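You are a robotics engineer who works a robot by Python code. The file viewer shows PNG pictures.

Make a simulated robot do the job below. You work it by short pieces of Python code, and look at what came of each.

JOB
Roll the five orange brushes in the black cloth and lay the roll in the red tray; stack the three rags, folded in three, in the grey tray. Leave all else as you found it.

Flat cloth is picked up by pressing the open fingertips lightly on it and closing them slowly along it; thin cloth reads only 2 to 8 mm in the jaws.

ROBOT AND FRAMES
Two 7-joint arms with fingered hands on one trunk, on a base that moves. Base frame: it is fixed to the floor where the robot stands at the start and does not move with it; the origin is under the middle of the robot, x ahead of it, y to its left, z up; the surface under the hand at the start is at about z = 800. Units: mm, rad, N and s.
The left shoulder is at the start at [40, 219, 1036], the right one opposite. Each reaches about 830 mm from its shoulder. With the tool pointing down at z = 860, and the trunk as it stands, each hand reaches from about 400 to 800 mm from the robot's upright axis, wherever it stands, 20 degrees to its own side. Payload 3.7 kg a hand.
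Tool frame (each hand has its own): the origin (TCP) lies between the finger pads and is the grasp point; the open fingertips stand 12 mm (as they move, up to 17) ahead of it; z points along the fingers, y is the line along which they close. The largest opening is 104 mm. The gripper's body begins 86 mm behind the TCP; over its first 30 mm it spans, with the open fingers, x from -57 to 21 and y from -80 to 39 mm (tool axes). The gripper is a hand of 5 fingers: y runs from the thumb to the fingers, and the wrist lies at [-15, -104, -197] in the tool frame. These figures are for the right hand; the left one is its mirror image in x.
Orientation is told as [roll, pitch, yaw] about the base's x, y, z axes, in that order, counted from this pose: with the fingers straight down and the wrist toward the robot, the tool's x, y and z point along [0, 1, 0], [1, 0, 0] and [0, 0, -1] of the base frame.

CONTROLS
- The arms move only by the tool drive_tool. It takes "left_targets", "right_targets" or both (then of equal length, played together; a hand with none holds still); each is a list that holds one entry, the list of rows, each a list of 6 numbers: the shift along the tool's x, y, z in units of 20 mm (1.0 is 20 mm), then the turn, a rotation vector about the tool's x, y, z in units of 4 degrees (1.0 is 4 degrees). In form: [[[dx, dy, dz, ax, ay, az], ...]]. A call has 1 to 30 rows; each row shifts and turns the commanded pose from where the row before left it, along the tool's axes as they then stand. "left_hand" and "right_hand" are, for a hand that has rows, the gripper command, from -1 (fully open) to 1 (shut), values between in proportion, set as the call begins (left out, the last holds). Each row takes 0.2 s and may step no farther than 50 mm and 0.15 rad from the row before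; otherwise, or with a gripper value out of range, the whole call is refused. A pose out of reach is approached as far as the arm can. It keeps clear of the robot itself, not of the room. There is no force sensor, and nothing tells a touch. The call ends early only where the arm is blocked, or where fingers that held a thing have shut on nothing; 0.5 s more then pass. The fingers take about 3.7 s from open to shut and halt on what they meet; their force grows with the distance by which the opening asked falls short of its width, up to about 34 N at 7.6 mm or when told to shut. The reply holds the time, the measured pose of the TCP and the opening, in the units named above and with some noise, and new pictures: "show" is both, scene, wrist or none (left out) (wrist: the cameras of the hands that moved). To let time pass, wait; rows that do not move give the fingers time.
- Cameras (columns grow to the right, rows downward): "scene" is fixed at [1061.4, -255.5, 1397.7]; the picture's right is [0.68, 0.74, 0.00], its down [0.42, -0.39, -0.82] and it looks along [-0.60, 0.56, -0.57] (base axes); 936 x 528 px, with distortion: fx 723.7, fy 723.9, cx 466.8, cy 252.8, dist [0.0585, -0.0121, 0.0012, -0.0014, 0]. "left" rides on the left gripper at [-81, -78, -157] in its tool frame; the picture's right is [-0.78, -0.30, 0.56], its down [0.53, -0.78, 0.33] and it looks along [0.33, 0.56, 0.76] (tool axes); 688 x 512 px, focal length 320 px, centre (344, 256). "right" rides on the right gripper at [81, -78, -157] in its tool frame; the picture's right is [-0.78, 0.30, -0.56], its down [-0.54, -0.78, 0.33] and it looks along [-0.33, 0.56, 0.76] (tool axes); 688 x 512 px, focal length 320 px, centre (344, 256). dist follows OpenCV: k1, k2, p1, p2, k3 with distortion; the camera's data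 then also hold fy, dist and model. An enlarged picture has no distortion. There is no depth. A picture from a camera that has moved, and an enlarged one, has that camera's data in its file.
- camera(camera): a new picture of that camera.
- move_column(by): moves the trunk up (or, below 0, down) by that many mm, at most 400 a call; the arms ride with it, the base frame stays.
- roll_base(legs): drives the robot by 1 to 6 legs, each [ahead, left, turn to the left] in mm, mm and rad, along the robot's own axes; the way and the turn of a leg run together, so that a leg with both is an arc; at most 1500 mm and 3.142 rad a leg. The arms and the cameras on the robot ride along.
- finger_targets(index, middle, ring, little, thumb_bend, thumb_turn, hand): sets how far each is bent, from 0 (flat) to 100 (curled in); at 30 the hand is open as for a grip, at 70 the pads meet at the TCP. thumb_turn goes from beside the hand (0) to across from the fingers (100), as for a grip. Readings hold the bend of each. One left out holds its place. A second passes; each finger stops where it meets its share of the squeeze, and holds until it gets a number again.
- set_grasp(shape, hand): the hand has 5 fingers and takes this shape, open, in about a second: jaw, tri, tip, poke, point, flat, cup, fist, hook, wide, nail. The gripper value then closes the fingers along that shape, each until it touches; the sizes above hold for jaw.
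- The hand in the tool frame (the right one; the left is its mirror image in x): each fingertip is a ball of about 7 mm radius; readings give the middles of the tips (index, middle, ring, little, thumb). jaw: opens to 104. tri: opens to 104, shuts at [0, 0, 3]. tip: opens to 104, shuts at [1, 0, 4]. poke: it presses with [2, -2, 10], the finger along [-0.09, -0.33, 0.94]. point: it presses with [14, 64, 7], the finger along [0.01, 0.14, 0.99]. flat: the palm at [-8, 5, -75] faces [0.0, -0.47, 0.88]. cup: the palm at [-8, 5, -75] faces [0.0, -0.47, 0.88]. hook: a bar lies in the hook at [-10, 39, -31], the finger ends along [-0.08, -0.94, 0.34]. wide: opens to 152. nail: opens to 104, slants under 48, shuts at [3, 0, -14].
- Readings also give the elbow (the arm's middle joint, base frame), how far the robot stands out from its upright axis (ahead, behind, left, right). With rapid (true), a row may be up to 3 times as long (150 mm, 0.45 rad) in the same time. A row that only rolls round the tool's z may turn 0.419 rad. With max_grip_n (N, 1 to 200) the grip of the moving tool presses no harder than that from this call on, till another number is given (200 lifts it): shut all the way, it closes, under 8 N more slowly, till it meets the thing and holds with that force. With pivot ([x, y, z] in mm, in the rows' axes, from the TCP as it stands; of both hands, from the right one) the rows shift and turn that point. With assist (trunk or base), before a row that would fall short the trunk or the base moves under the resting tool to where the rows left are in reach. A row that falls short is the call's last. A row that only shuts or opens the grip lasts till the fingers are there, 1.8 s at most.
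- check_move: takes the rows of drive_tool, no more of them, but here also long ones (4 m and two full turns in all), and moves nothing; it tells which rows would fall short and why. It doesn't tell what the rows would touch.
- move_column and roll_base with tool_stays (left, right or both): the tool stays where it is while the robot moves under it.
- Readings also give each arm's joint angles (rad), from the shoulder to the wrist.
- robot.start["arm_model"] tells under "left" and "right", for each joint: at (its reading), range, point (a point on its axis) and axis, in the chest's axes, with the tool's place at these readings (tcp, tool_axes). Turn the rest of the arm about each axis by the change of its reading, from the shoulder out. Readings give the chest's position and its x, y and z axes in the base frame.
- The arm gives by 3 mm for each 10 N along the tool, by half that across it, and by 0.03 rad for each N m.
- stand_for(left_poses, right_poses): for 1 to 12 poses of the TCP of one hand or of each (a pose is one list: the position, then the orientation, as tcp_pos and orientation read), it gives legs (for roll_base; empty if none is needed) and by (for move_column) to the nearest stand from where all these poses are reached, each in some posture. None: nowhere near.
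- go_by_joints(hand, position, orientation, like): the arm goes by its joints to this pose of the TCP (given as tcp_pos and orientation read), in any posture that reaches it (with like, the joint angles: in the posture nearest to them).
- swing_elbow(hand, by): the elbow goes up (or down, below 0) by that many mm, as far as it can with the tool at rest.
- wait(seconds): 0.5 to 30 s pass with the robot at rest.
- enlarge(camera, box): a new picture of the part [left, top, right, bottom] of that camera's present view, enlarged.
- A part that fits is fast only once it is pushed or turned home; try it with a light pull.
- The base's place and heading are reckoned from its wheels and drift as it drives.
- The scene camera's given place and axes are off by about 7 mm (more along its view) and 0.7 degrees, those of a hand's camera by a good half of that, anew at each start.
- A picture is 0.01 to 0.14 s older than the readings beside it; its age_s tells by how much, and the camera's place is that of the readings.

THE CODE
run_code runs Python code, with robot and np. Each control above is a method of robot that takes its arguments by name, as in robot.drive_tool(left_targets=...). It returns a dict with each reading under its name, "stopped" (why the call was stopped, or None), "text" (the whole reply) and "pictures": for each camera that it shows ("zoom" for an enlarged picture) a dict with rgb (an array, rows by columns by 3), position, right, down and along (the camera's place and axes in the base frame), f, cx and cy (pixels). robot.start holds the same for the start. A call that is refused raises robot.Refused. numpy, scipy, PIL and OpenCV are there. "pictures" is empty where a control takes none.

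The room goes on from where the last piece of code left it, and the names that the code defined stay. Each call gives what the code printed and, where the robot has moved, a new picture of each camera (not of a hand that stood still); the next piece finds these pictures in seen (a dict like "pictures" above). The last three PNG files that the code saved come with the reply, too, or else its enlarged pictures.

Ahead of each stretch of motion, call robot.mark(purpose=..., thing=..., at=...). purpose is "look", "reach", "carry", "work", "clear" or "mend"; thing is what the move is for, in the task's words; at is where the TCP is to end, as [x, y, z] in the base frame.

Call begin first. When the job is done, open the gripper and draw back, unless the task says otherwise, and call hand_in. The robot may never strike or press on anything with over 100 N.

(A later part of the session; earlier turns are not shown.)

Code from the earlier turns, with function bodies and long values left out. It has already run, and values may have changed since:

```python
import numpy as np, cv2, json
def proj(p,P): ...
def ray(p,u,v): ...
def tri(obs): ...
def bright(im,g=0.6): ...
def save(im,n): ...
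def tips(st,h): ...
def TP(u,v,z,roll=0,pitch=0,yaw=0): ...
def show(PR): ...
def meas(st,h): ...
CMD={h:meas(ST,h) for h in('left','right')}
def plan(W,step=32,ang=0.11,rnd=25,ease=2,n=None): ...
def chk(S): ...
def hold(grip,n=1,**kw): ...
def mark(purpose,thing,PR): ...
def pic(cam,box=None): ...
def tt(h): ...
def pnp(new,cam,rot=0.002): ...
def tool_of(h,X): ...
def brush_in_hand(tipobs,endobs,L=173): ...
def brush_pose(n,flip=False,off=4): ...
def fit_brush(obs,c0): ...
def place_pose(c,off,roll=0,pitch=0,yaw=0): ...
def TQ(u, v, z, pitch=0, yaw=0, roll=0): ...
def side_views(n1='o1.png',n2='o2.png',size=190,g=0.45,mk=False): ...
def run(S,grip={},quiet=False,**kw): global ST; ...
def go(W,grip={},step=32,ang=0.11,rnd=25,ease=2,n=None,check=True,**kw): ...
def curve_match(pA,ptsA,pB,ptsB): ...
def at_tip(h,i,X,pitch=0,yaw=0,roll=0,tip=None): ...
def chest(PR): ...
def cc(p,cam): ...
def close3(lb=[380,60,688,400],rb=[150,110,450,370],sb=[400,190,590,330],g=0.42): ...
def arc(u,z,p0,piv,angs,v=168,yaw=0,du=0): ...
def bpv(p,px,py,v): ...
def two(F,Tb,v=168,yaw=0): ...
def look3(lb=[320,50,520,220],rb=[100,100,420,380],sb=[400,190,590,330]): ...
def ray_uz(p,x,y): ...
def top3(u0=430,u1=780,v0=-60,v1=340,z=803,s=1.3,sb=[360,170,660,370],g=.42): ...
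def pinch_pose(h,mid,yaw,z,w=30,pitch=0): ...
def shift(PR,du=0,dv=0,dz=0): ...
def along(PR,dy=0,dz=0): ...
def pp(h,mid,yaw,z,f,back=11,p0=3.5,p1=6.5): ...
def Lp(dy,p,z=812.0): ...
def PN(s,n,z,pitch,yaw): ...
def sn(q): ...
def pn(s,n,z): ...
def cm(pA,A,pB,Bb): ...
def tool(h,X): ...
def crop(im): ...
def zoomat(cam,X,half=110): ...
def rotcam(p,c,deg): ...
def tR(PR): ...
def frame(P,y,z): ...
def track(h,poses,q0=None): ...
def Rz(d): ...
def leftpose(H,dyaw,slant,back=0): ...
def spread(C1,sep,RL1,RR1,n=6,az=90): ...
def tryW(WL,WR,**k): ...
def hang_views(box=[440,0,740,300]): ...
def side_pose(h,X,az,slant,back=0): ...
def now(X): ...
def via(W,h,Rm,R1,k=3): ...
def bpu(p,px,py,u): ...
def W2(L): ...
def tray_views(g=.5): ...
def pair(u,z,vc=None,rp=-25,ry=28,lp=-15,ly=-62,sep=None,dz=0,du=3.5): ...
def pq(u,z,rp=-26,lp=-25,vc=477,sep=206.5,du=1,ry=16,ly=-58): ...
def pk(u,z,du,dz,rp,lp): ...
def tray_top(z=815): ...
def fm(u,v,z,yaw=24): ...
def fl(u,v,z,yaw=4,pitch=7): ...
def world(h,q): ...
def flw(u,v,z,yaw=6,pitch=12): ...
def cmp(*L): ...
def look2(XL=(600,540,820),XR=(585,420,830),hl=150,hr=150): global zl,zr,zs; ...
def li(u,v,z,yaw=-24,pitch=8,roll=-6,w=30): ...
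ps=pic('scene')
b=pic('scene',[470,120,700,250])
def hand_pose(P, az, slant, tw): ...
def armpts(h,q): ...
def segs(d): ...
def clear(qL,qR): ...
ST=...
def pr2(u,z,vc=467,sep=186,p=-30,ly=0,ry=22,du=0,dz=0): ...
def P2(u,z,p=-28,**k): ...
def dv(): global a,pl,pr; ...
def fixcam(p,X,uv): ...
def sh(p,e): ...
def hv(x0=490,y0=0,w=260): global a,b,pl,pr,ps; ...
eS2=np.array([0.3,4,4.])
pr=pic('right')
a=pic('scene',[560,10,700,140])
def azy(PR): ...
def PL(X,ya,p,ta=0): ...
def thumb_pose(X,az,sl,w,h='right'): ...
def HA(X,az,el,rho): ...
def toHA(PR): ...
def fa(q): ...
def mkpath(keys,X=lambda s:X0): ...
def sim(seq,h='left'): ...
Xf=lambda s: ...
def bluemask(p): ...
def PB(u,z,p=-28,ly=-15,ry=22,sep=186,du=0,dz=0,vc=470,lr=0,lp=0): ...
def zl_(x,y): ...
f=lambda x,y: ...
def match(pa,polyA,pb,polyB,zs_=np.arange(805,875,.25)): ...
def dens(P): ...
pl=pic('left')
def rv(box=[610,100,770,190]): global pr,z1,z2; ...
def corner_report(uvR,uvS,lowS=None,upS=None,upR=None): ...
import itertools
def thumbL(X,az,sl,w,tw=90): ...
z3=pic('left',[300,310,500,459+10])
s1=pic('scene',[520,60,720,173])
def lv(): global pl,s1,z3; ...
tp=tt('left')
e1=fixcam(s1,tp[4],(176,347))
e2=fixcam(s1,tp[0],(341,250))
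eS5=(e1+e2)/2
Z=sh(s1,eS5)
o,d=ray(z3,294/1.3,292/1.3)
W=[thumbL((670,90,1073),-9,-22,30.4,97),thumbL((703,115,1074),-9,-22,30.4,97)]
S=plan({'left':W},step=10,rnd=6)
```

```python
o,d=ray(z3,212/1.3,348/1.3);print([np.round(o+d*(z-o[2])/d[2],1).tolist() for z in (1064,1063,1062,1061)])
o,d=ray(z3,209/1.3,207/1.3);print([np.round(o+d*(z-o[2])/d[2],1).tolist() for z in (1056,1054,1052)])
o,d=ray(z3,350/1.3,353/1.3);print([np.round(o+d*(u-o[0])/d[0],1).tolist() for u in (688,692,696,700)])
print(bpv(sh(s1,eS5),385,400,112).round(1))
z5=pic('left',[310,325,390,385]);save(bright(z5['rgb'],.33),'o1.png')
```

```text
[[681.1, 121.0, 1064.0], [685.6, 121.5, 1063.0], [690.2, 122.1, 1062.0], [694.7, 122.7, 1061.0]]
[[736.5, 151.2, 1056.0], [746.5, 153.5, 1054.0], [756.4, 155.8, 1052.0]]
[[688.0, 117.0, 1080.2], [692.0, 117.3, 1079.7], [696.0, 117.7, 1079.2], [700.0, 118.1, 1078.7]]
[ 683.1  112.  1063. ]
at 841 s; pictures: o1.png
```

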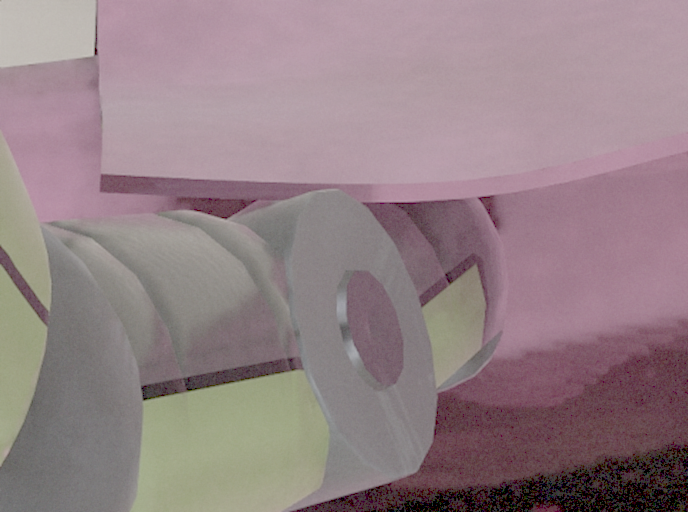

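```python
seq=[]
for i in range(8):
    w=max(0,30.4-5.7*max(0,i-0));f_=min(1,(i+1)/3)
    seq.append(thumbL(np.array([703,115,1074.])+f_*np.array([7,3,3.5]),-9,-22,w,97))
print(chk({'left':seq})['text'][:30])
run({'left':seq[:7]+[seq[6]]*3},{'left':0},max_grip_n=16)
lv();print(ST['left_fingertips'])
```

```text
every row is in reach
left fin
left t 843.2 at [707.7, 124.7, 1077.2, -112.9, 7.7, 77.4] err [-0.2 -0.8  1.5] w 0.0 q [1.02, -0.14, -1.5, 1.19, -0.78, -1.84, -2.78]
[[ 709.8  127.8 1084.7]
 [ 717.6  125.6 1067.4]
 [ 718.   118.2 1052.1]
 [ 711.5  119.1 1033.2]
 [ 710.3  116.9 1080. ]] [ 519.   89. 1106.]
[[-6.8, 2.5, 4.3], [12.2, 4.4, 5.1], [27.9, -0.7, 0.6], [42.6, 1.4, -12.7], [0.0, -7.3, 4.6]]
at 844 s; pictures: scene, left, o1.png, o2.png
```

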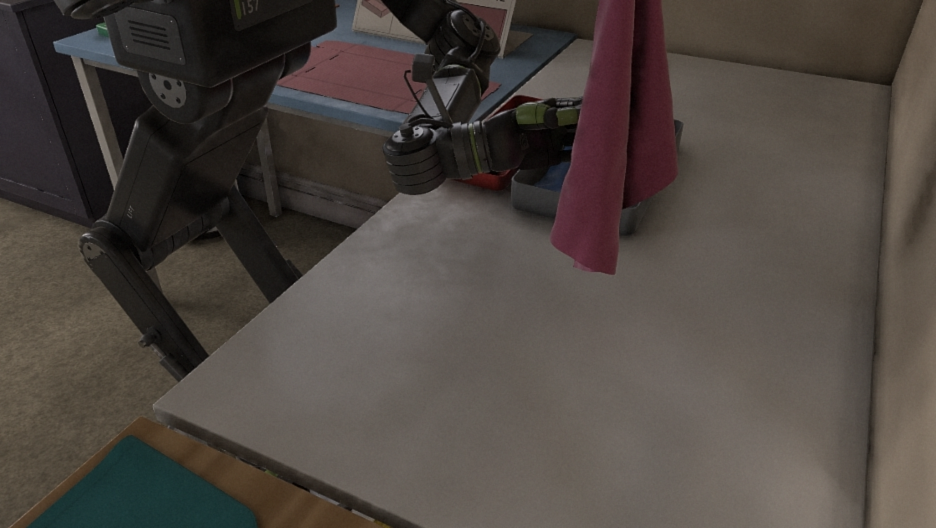

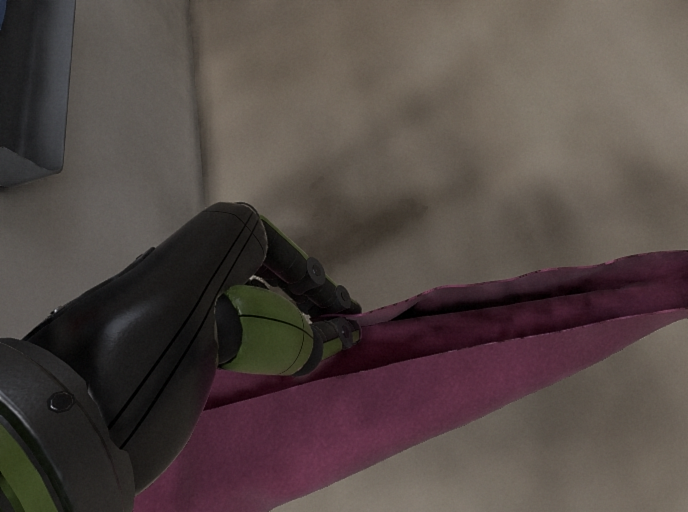

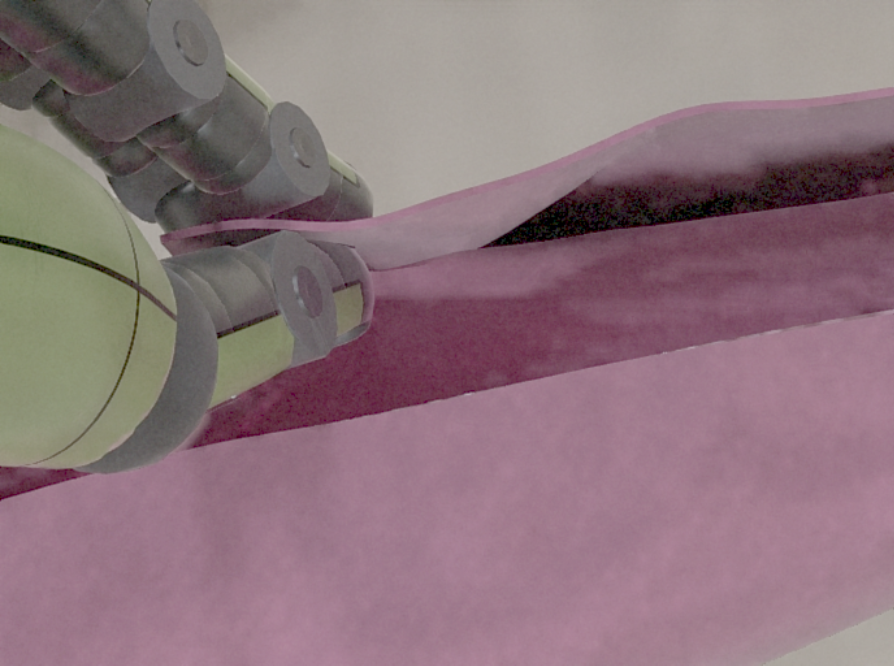

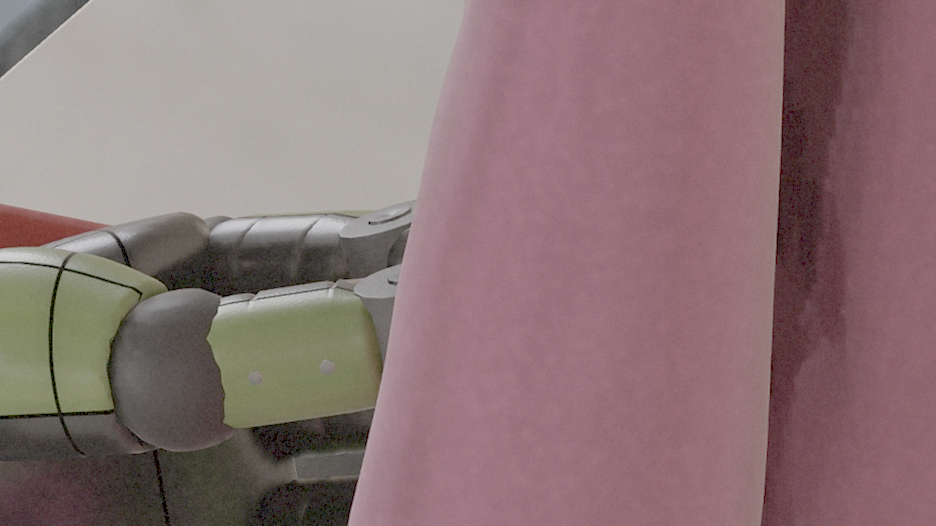

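```python
def PB(u,z,p=-28,ly=-15,ry=22,sep=186,du=0,dz=0,vc=470,lr=0,lp=0):
    return TP(u+du/2,vc+sep/2,z+dz/2,lr,p+lp,ly),TP(u-du/2,vc-sep/2,z-dz/2,0,p,ry)
WR=[PL((713,114,1278),-34,39,-34),TP(708,124,1264,0,-38,-18),TP(702,150,1252,0,-37,-2),TP(696,192,1243,0,-36,12),TP(690,214,1238,0,-36,22)]
for a1,a2,s2,a3 in [(-48,-80,-8,-66),(-48,-72,-8,-62),(-48,-85,0,-70),(-45,-75,5,-60)]:
    WL=[side_pose('left',(714,185,1100),a1,-20),side_pose('left',(714,258,1138),a2,s2),side_pose('left',(708,328,1192),a3,26),hand_pose((698,384,1228),-28,46,35),TP(690,410,1238,-4,-36,-4)]
    S,t=tryW(WL,WR,ang=.125);Q,w,st=sim(S['left']);Q2,w2,st2=sim(S['right'],'right')
    print(a1,a2,len(Q),t[:110],round(w,2),round(st,2),Q[-1].round(2),min(clear(a_,b_)[0] for a_,b_ in zip(Q[::2],Q2[::2])),max(round(np.linalg.norm(a_[0]-b_[0])) for a_,b_ in zip(S['left'],S['right'])))
```

```text
-48 -80 28 left hand would fall short: row 17, 18, 19, 20, 21, 22, 23, 24, 25, 27 (row 17: joint 3, 7 at its end (1 is at 0.46 1.95 [ 2.52  1.01 -2.27  2.   -2.26  0.72 -1.8 ] (110, 'cam', 'cam') 208
-48 -72 27 left hand would fall short: row 16, 17, 18, 19, 20, 21, 22, 23, 24, 25 (row 16: joint 3, 7 at its end (1 is at 0.48 1.65 [ 2.5   1.02 -2.23  2.   -2.26  0.73 -1.81] (115, 'cam', 'cam') 208
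-48 -85 28 every row is in reach 0.4 1.96 [ 2.56  0.99 -2.32  2.   -2.26  0.7  -1.77] (110, 'cam', 'cam') 208
-45 -75 27 left hand would fall short: row 16, 17, 18, 19, 20, 21, 22, 23, 24, 25 (row 16: joint 3, 7 at its end (1 is at 0.47 1.95 [ 2.53  1.01 -2.27  2.   -2.26  0.72 -1.79] (115, 'cam', 'cam') 208
at 844 s; pictures: scene
```

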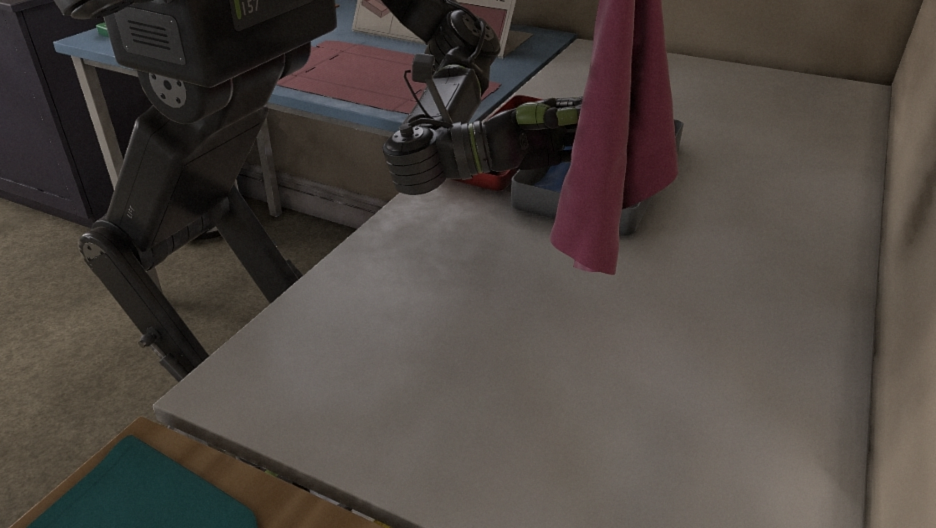

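```python
out=[]
for a1,s1_,a2,s2,a3,s3,tw3 in itertools.product((-50,-60),(-20,-10),(-82,-92),(-8,6),(-78,-88),(18,30),(90,75)):
    WL=[side_pose('left',(714,185,1100),a1,s1_),side_pose('left',(714,258,1138),a2,s2),hand_pose((708,328,1192),a3,s3,tw3),hand_pose((698,384,1228),-45,48,45),TP(690,410,1238,-4,-36,-4)]
    S=plan({'left':WL,'right':WR},ang=.125);Q,w,st=sim(S['left'])
    if w<0.02: out.append((round(st,2),len(Q),a1,s1_,a2,s2,a3,s3,tw3,chk(S)['text'][:22],Q[-1].round(2).tolist()))
for o in sorted(out)[:14]:print(o)
```

```text
(np.float64(0.23), 28, -50, -20, -82, 6, -88, 18, 90, 'every row is in reach\n', [2.48, 1.03, -2.21, 2.0, -2.25, 0.74, -1.83])
(np.float64(0.24), 28, -60, -20, -82, 6, -88, 30, 75, 'every row is in reach\n', [2.04, 1.11, -1.65, 2.0, -2.25, 0.93, -2.03])
(np.float64(0.25), 27, -50, -20, -82, 6, -88, 18, 75, 'every row is in reach\n', [2.0, 1.11, -1.6, 2.0, -2.26, 0.95, -2.05])
(np.float64(0.25), 28, -60, -20, -82, 6, -88, 18, 90, 'every row is in reach\n', [2.21, 1.09, -1.86, 2.0, -2.25, 0.87, -1.97])
(np.float64(0.25), 28, -60, -20, -82, 6, -88, 30, 90, 'every row is in reach\n', [2.53, 1.01, -2.28, 2.0, -2.26, 0.71, -1.79])
(np.float64(0.27), 27, -60, -10, -82, 6, -88, 18, 75, 'every row is in reach\n', [2.21, 1.09, -1.86, 2.0, -2.25, 0.87, -1.97])
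(np.float64(0.27), 27, -50, -20, -82, 6, -88, 30, 75, 'every row is in reach\n', [2.24, 1.09, -1.91, 2.0, -2.25, 0.85, -1.95])
(np.float64(0.27), 28, -50, -10, -92, 6, -78, 30, 90, 'every row is in reach\n', [2.54, 1.0, -2.29, 2.0, -2.26, 0.71, -1.79])
(np.float64(0.28), 27, -50, -10, -92, 6, -78, 30, 75, 'every row is in reach\n', [2.24, 1.09, -1.91, 2.0, -2.25, 0.85, -1.95])
(np.float64(0.28), 28, -50, -10, -92, 6, -88, 18, 75, 'every row is in reach\n', [1.95, 1.11, -1.54, 2.0, -2.26, 0.97, -2.07])
(np.float64(0.28), 28, -50, -10, -92, 6, -88, 18, 90, 'every row is in reach\n', [2.12, 1.1, -1.75, 2.0, -2.25, 0.9, -2.0])
(np.float64(0.28), 28, -50, -10, -92, 6, -88, 30, 75, 'every row is in reach\n', [1.99, 1.11, -1.59, 2.0, -2.26, 0.95, -2.05])
(np.float64(0.28), 28, -50, -10, -92, 6, -88, 30, 90, 'every row is in reach\n', [2.18, 1.1, -1.83, 2.0, -2.25, 0.88, -1.98])
(np.float64(0.31), 28, -60, -10, -92, 6, -78, 18, 90, 'every row is in reach\n', [2.07, 1.11, -1.69, 2.0, -2.25, 0.92, -2.02])
at 844 s; pictures: scene
```

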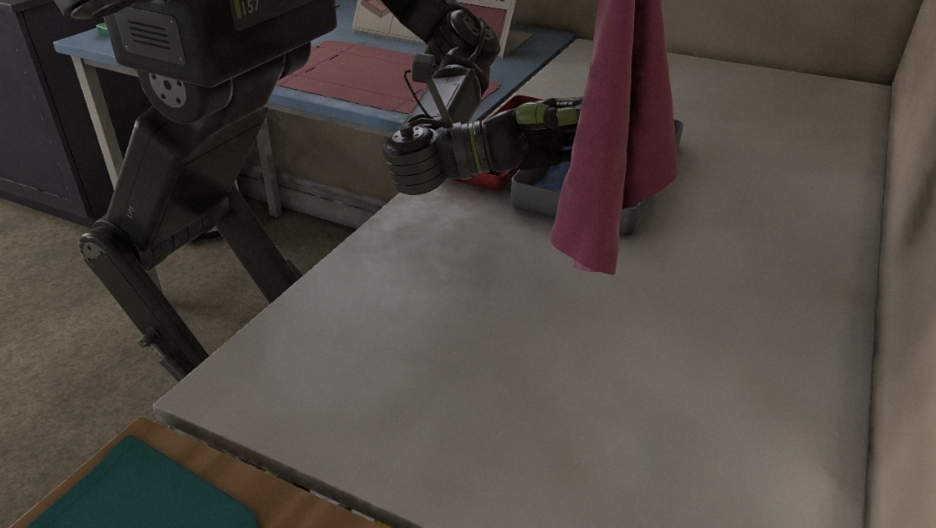

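```python
WL=[side_pose('left',(714,185,1100),-50,-20),side_pose('left',(714,258,1138),-83,6),hand_pose((708,328,1192),-88,20,80),hand_pose((698,384,1228),-45,48,45),TP(690,410,1238,-4,-36,-4)]
S,t=tryW(WL,WR,ang=.125);Q,w,st=sim(S['left']);Q2,w2,st2=sim(S['right'],'right');print(t,w,st,min(clear(a_,b_)[0] for a_,b_ in zip(Q[::2],Q2[::2])))
assert t.startswith('every') and w<0.02
mark('work','pink rag',WL[-1])
go({'left':WL,'right':WR},ang=.125)
robot.wait(seconds=1.0)
hv(500,0,260)
```

```text
every row is in reach 0.0004226230224673644 0.2469430772076448 (121, 'cam', 'cam')
left t 850.5 at [691.5, 413.4, 1231.9, -5.5, -36.8, -3.8] err [ 1.5  3.4 -6.1] w 0.0 q [1.77, 1.12, -1.36, 2.01, -2.29, 0.98, -2.1]
right t 850.5 at [688.5, 213.2, 1238.6, 0.3, -36.1, 21.6] err [-1.5 -0.8  0.6] w 0.0 q [1.99, 0.44, -1.61, 1.81, 0.77, -1.03, 1.33]
at 853 s; pictures: scene, right, left, o1.png, o2.png
```

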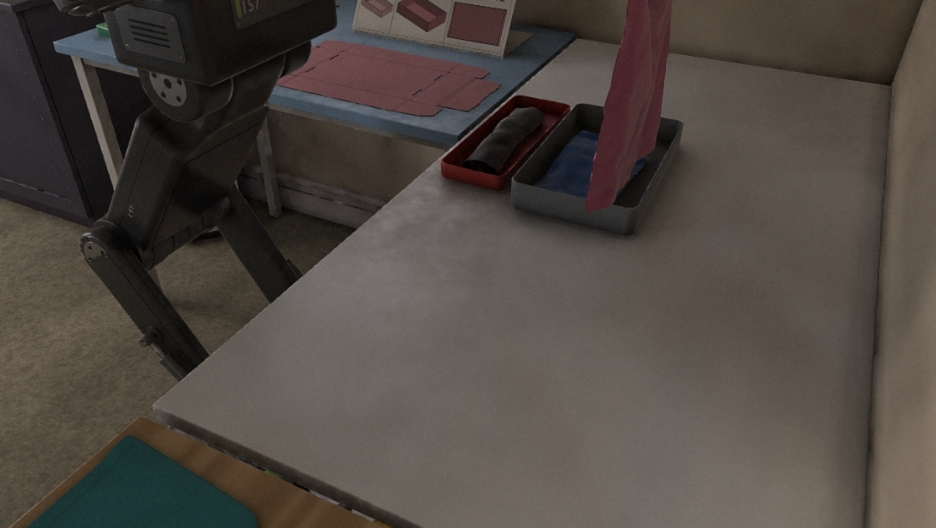

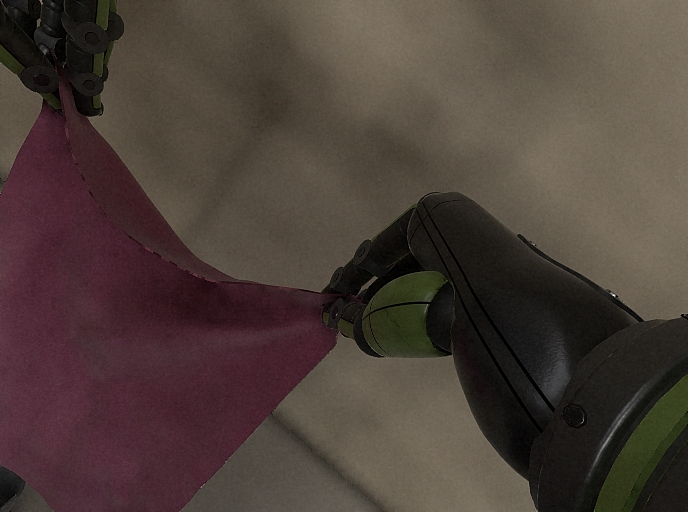

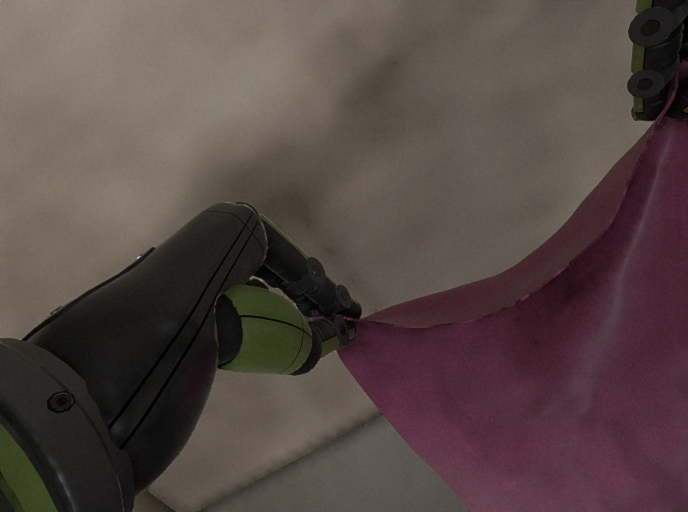

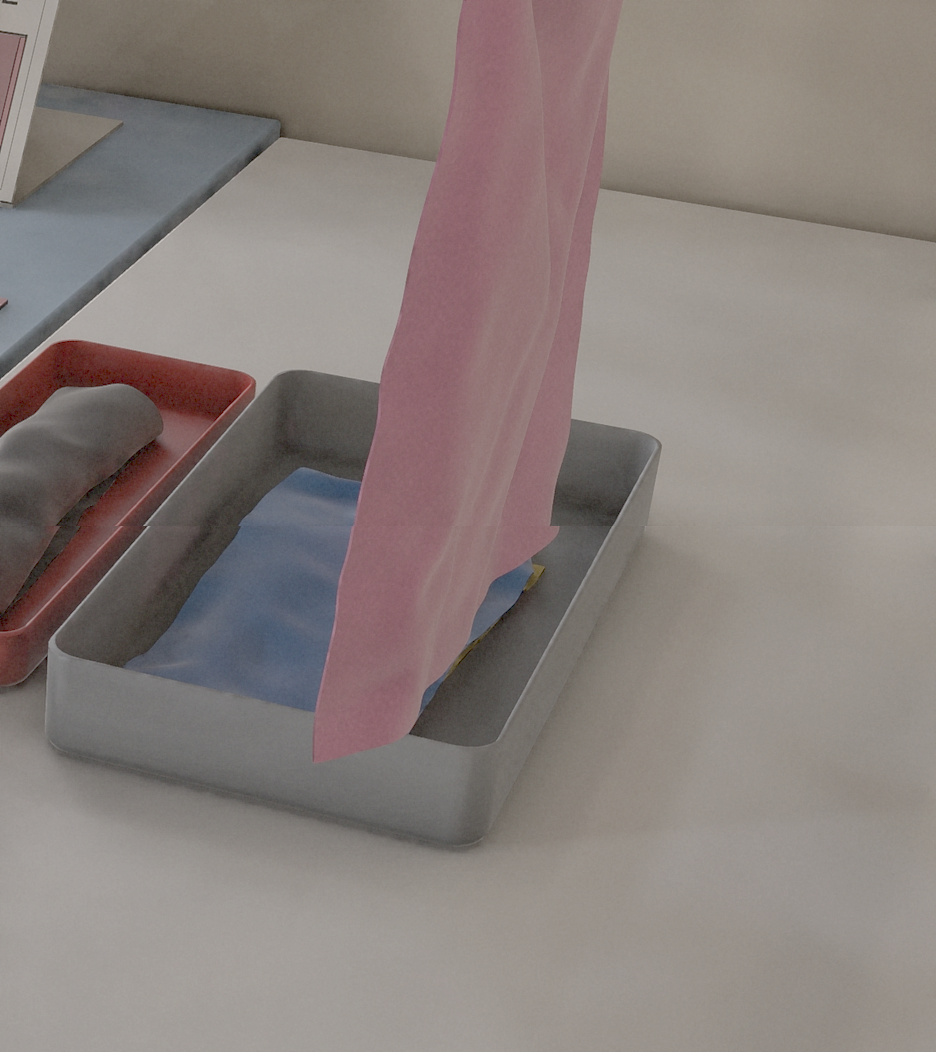

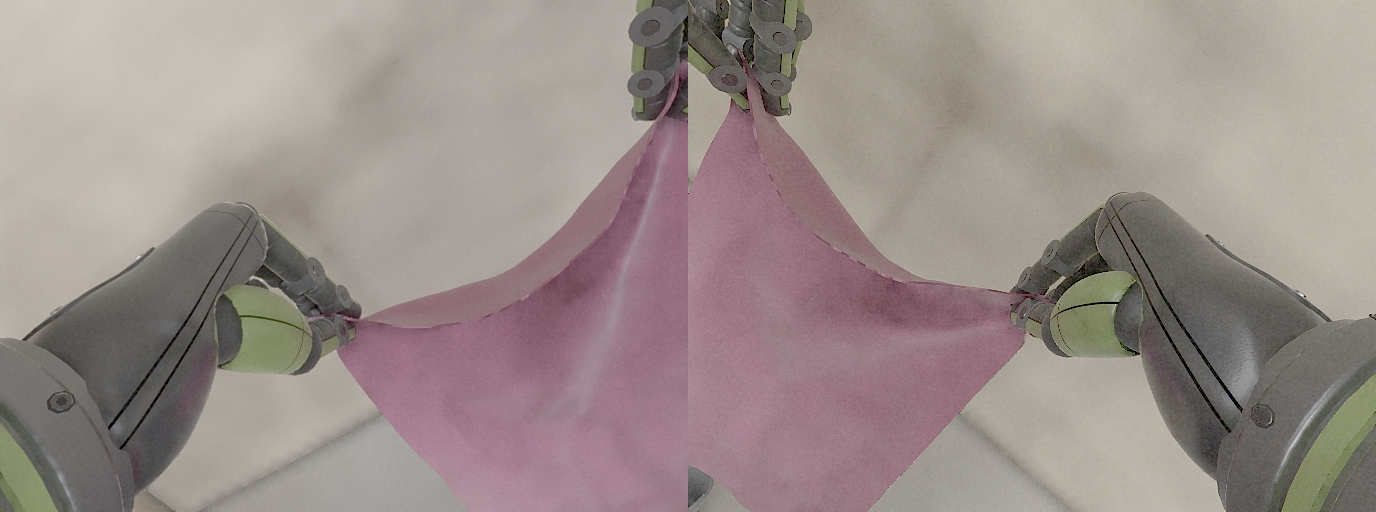

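```python
eL=[(358,321),(385,325),(410,328),(440,325),(470,321),(500,310),(530,295),(560,271),(590,245),(610,225),(627,190),(640,158),(655,124),(668,105)]
eR=[(x-688,y) for x,y in [(750,85),(753,120),(762,150),(778,188),(800,220),(830,245),(860,265),(890,280),(915,283),(950,286),(985,290),(1012,294),(1040,298)]]
dp=dens(eR);E=[]
for uv in eL:
    o,d=ray(pl,*uv);s=np.arange(130,330,.25);X=o+s[:,None]*d;U=proj(pr,X);D=np.linalg.norm(U[:,None]-dp[None],axis=2).min(1);k=D.argmin();E.append(X[k]);print(uv,X[k].round(),D[k].round(1))
E=np.array(E);print(np.linalg.norm(np.diff(E,axis=0),axis=1).sum(),tt('left')[[0,4]].round(),tt('right')[[0,4]].round())
st_=robot.wait(seconds=0.5);print(show(meas(st_,'left')),show(CMD['left']),st_['left_joint angles'])
A=sh(a,eS2);Bz=sh(b,eS2)
for v in (195,205,215):print('D',bpv(Bz,314,761-528,v).round())
for v in (415,425,435):print('E',bpv(Bz,555,541-528,v).round())
```

```text
(358, 321) [ 658.  396. 1244.] 0.2
(385, 325) [ 654.  385. 1237.] 0.2
(410, 328) [ 654.  376. 1229.] 0.2
(440, 325) [ 650.  364. 1225.] 0.1
(470, 321) [ 769.  349. 1126.] 0.0
(500, 310) [ 708.  330. 1170.] 0.1
(530, 295) [ 682.  316. 1190.] 0.1
(560, 271) [ 680.  298. 1196.] 0.1
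(590, 245) [ 674.  283. 1206.] 0.1
(610, 225) [ 668.  275. 1214.] 0.1
(627, 190) [ 672.  261. 1223.] 0.0
(640, 158) [ 678.  248. 1231.] 0.1
(655, 124) [ 684.  234. 1239.] 0.1
(668, 105) [ 683.  227. 1243.] 0.1
417.5694637779545 [[ 695.  406. 1230.]
 [ 688.  414. 1227.]] [[ 695.  222. 1239.]
 [ 688.  213. 1237.]]
[691.5, 413.4, 1231.9, -5.5, -36.8, -3.8] [690.0, 410.0, 1238.0, -4.0, -36.0, -4.0] [1.77, 1.117, -1.358, 2.011, -2.293, 0.983, -2.103]
D [682. 195. 907.]
D [679. 205. 901.]
D [676. 215. 895.]
E [712. 415. 907.]
E [710. 425. 902.]
E [708. 435. 897.]
at 854 s; pictures: scene
```

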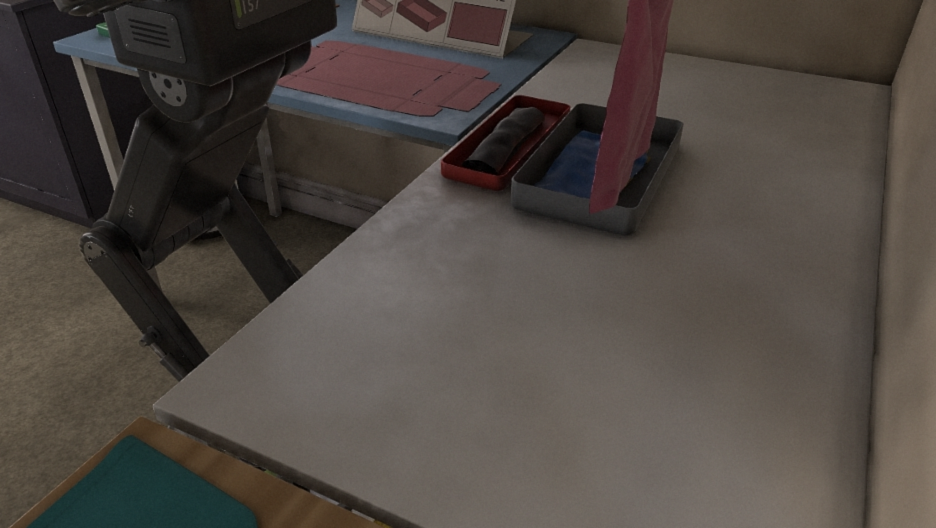

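```python
print(ST['text'][:1500]);print(armpts('left',np.array(ST['left_joint angles'])),clear(ST['left_joint angles'],ST['right_joint angles']))
r=robot.check_move(left_targets=[[[0,0,0,0,0,0]]]);print(r['text'][:400]);print(tips(ST,'left').round())
```

```text
t: 850.5
left_tcp_pos: [508.4, 625.0, 1231.9]
left_orientation: [-0.096, -0.642, 0.283]
left_width: 0.0
left_shape: jaw
left_bend: [70.0, 71.0, 72.0, 72.0, 70.0, 100.0]
left_fingertips: [[-6.8, 2.5, 4.3], [11.4, 3.3, 3.3], [27.9, -0.7, 0.6], [42.6, 1.4, -12.7], [0.2, -5.7, 2.4]]
left_joint angles: [1.77, 1.117, -1.358, 2.011, -2.293, 0.983, -2.101]
left_elbow: [63.9, 739.1, 1232.0]
right_tcp_pos: [574.1, 435.8, 1238.6]
right_orientation: [0.005, -0.63, 0.726]
right_width: 0.0
right_shape: jaw
right_bend: [66.0, 72.0, 72.0, 72.0, 70.0, 100.0]
right_fingertips: [[5.8, 8.3, 5.1], [-11.8, -2.5, 3.6], [-27.4, 0.0, 0.4], [-42.5, 0.8, -12.2], [0.2, -1.1, 1.4]]
right_joint angles: [1.986, 0.438, -1.607, 1.808, 0.771, -1.031, 1.333]
right_elbow: [457.0, -4.1, 1316.0]
left joints allow a turn about the tool's z of: [0.524, -5.585]
right joints allow a turn about the tool's z of: [2.443, -0.524]
trunk travel left (down, up): [-434.0, 38.0]
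robot x, y, heading: [45.6, 202.0, 0.345]
stands out: [600.0, 320.0, 570.0, 400.0]
chest position: [52.9, 209.2, 1196.8]
chest axes: [[0.9408, 0.3391, -0.0025], [-0.3391, 0.9408, -0.0012], [0.0019, 0.0019, 1.0]]
{'sh': array([ 161.36999583,  395.47789549, 1197.48342681]), 'el': array([ 314.93084654,  671.54056366, 1232.59204977]), 'wr': array([ 492.63604956,  457.85740598, 1327.04282251]), 'pal': array([ 633.23588751,  421.17570657, 1277.81295105]), 'tcp': array([ 690.52412197,  410.60980771, 1234.13980956]), 'cam': array([ 525.49044082,  355.98597762, 1318.29053566])} [(128, 'cam', 'cam'), (199, 'cam', 'hand')]
every row is in reach
left fingertips at the last pose, as now bent (base frame): [[513.0, 619.0, 1231.0], [510.0, 636.0, 1230.0], [501.0, 652.0, 1229.0], [492.0, 666.0, 1240.0], [505.0, 625.0, 1226.0]]
[[ 514.  619. 1230.]
 [ 510.  637. 1230.]
 [ 502.  652. 1229.]
 [ 492.  666. 1240.]
 [ 505.  624. 1227.]]
at 854 s; pictures: scene
```

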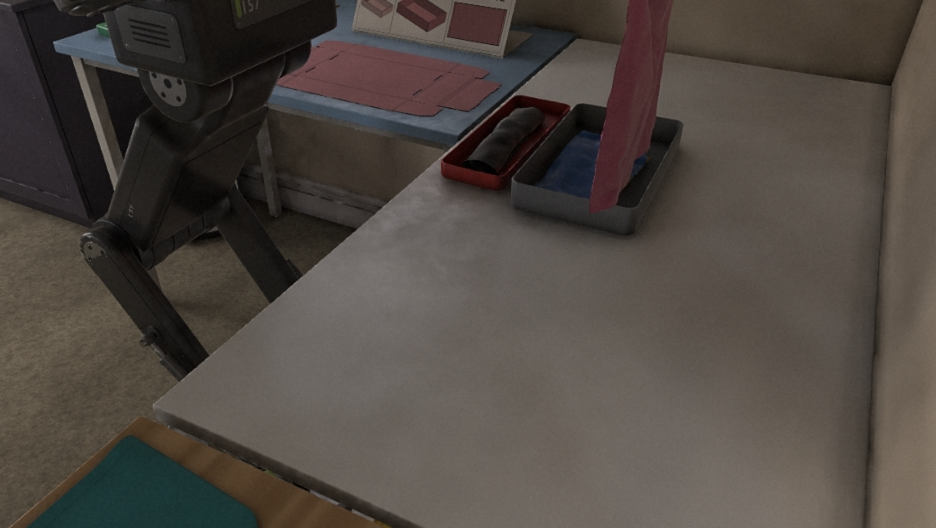

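```python
import inspect
show(CMD['left']); show(meas(ST,'left')); show(CMD['right']); show(meas(ST,'right'))
```

```text
at 854 s; pictures: none, as the robot has not moved
```

```python
print(show(CMD['left']), show(meas(ST,'left')), show(CMD['right']), show(meas(ST,'right')))
hv(440,0,300)
save(bright(ps['rgb'],.55),'o3.png')
CMD['left']=TP(692,413,1232,-5.5,-36.8,-3.8)
L=[PB(680,1228,-34,-9,vc=400,sep=206,lr=-1),PB(670,1220,-31,-15,lr=4,vc=462,sep=212),PB(669,1205,-30,-15,lr=4,vc=472,sep=213)]
S=plan(W2(L),step=22,rnd=15);print(len(S['left']),chk(S)['text'][:600])
```

```text
[690.0, 410.0, 1238.0, -4.0, -36.0, -4.0] [691.5, 413.4, 1231.9, -5.5, -36.8, -3.8] [690.0, 214.0, 1238.0, 0.0, -36.0, 22.0] [688.5, 213.2, 1238.6, 0.3, -36.1, 21.6]
10 every row is in reach
left fingertips at the last pose, as now bent (base frame): [[434.0, 766.0, 1203.0], [433.0, 784.0, 1204.0], [426.0, 800.0, 1206.0], [420.0, 814.0, 1219.0], [425.0, 773.0, 1200.0]]
right fingertips at the last pose, as now bent (base frame): [[506.0, 581.0, 1206.0], [510.0, 561.0, 1202.0], [521.0, 550.0, 1206.0], [527.0, 536.0, 1217.0], [502.0, 572.0, 1204.0]]
at 854 s; pictures: scene, o1.png, o2.png, o3.png
```

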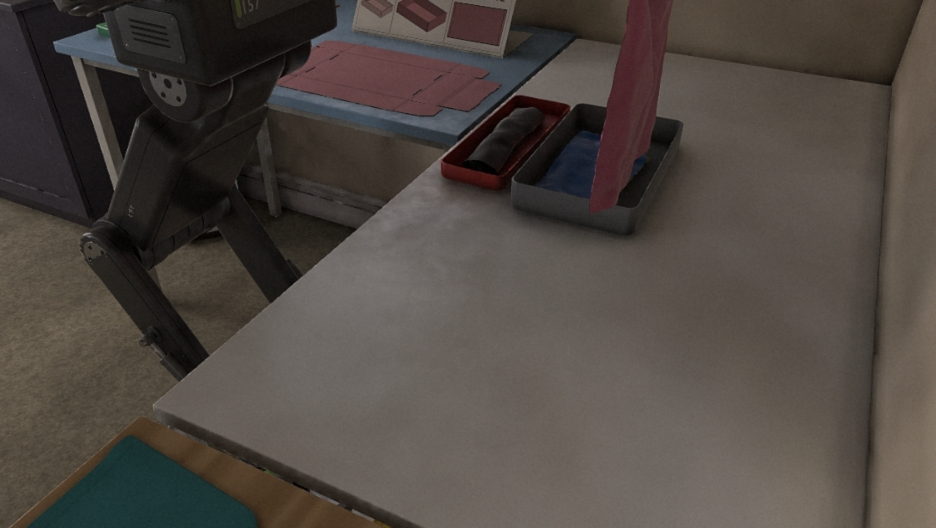

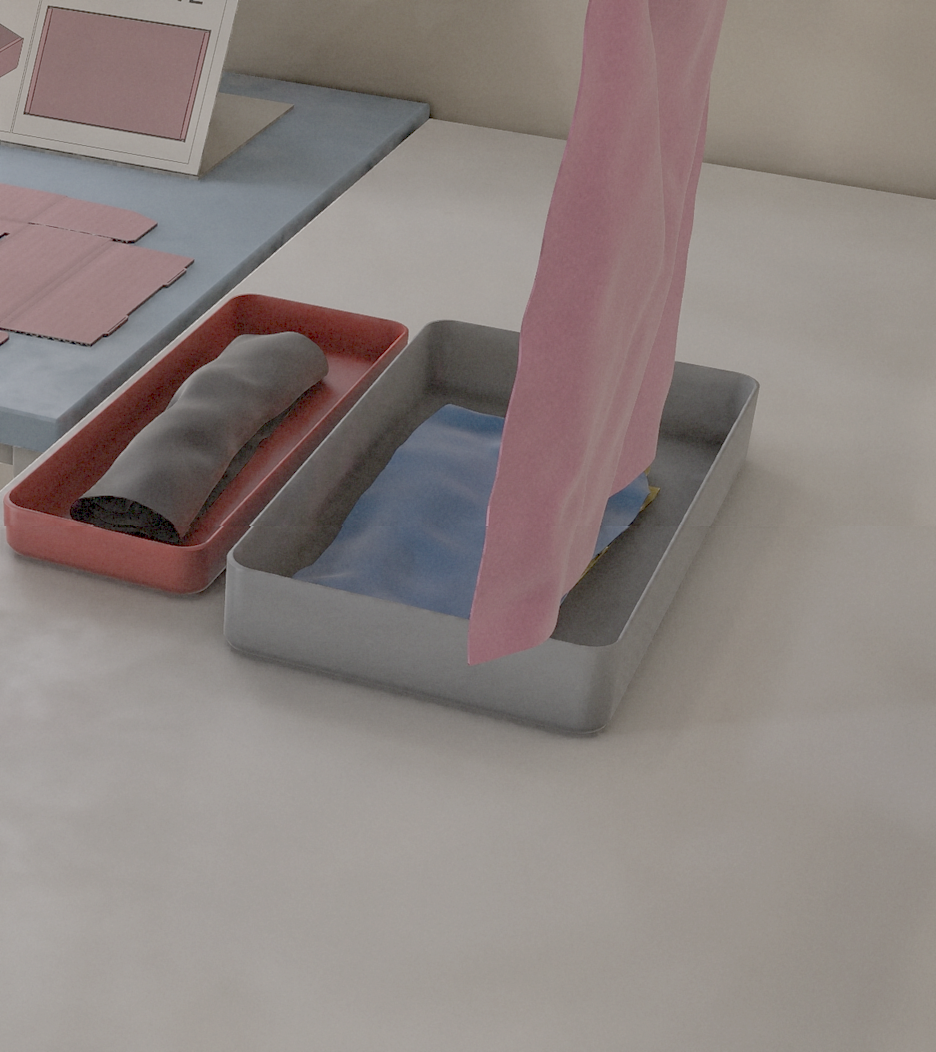

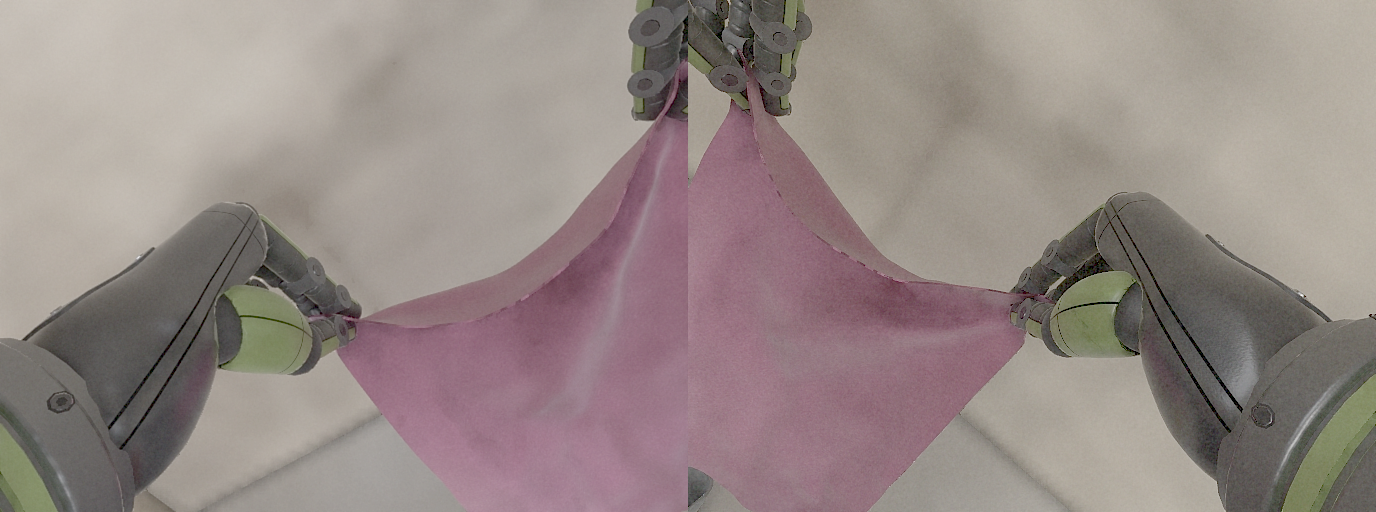

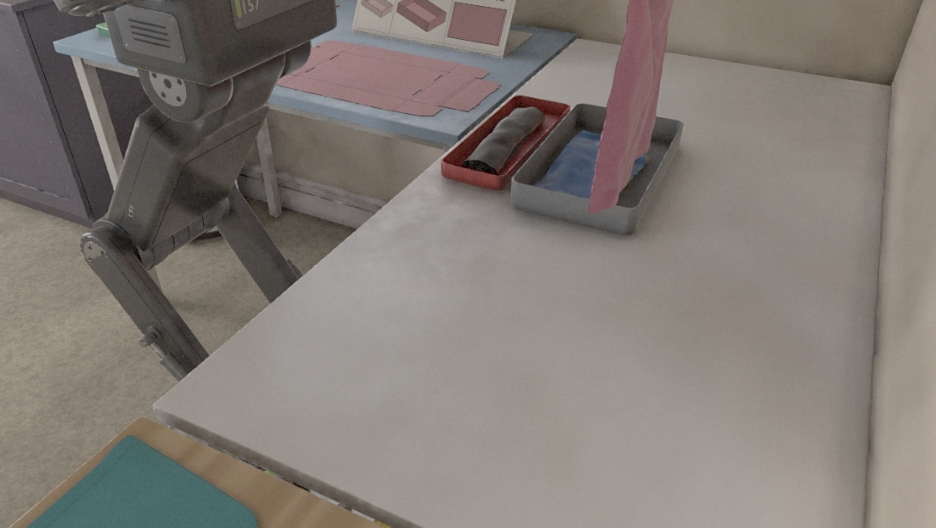

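```python
mark('carry','pink rag to the grey tray',L[-1][0])
run(S)
print(show(meas(ST,'left')),show(meas(ST,'right')),clear(ST['left_joints'],ST['right_joints']) if 'left_joints' in ST else [k for k in ST])
hv(490,0,260)
```

```text
left t 856.0 at [667.3, 579.1, 1205.0, 3.6, -29.9, -14.9] err [-1.7  0.6  0. ] w 0.0 q [1.75, 1.42, -1.34, 1.77, -1.68, 0.81, -2.98]
right t 856.0 at [667.5, 364.6, 1206.2, 0.1, -29.9, 21.8] err [-1.5 -0.9  1.2] w 0.0 q [1.97, -0.03, -1.61, 1.46, 0.84, -1.14, 1.38]
[667.3, 579.1, 1205.0, 3.6, -29.9, -14.9] [667.5, 364.6, 1206.2, 0.1, -29.9, 21.8] ['stopped', 'text', 't', 'left_tcp_pos', 'left_orientation', 'left_width', 'left_shape', 'left_bend', 'left_fingertips', 'left_joint angles', 'left_elbow', 'right_tcp_pos', 'right_orientation', 'right_width', 'right_shape', 'right_bend', 'right_fingertips', 'right_joint angles', 'right_elbow', "left joints allow a turn about the tool's z of", "right joints allow a turn about the tool's z of", 'trunk travel left (down, up)', 'robot x, y, heading', 'stands out', 'chest position', 'chest axes', 'pictures']
at 857 s; pictures: scene, right, left, o1.png, o2.png
```

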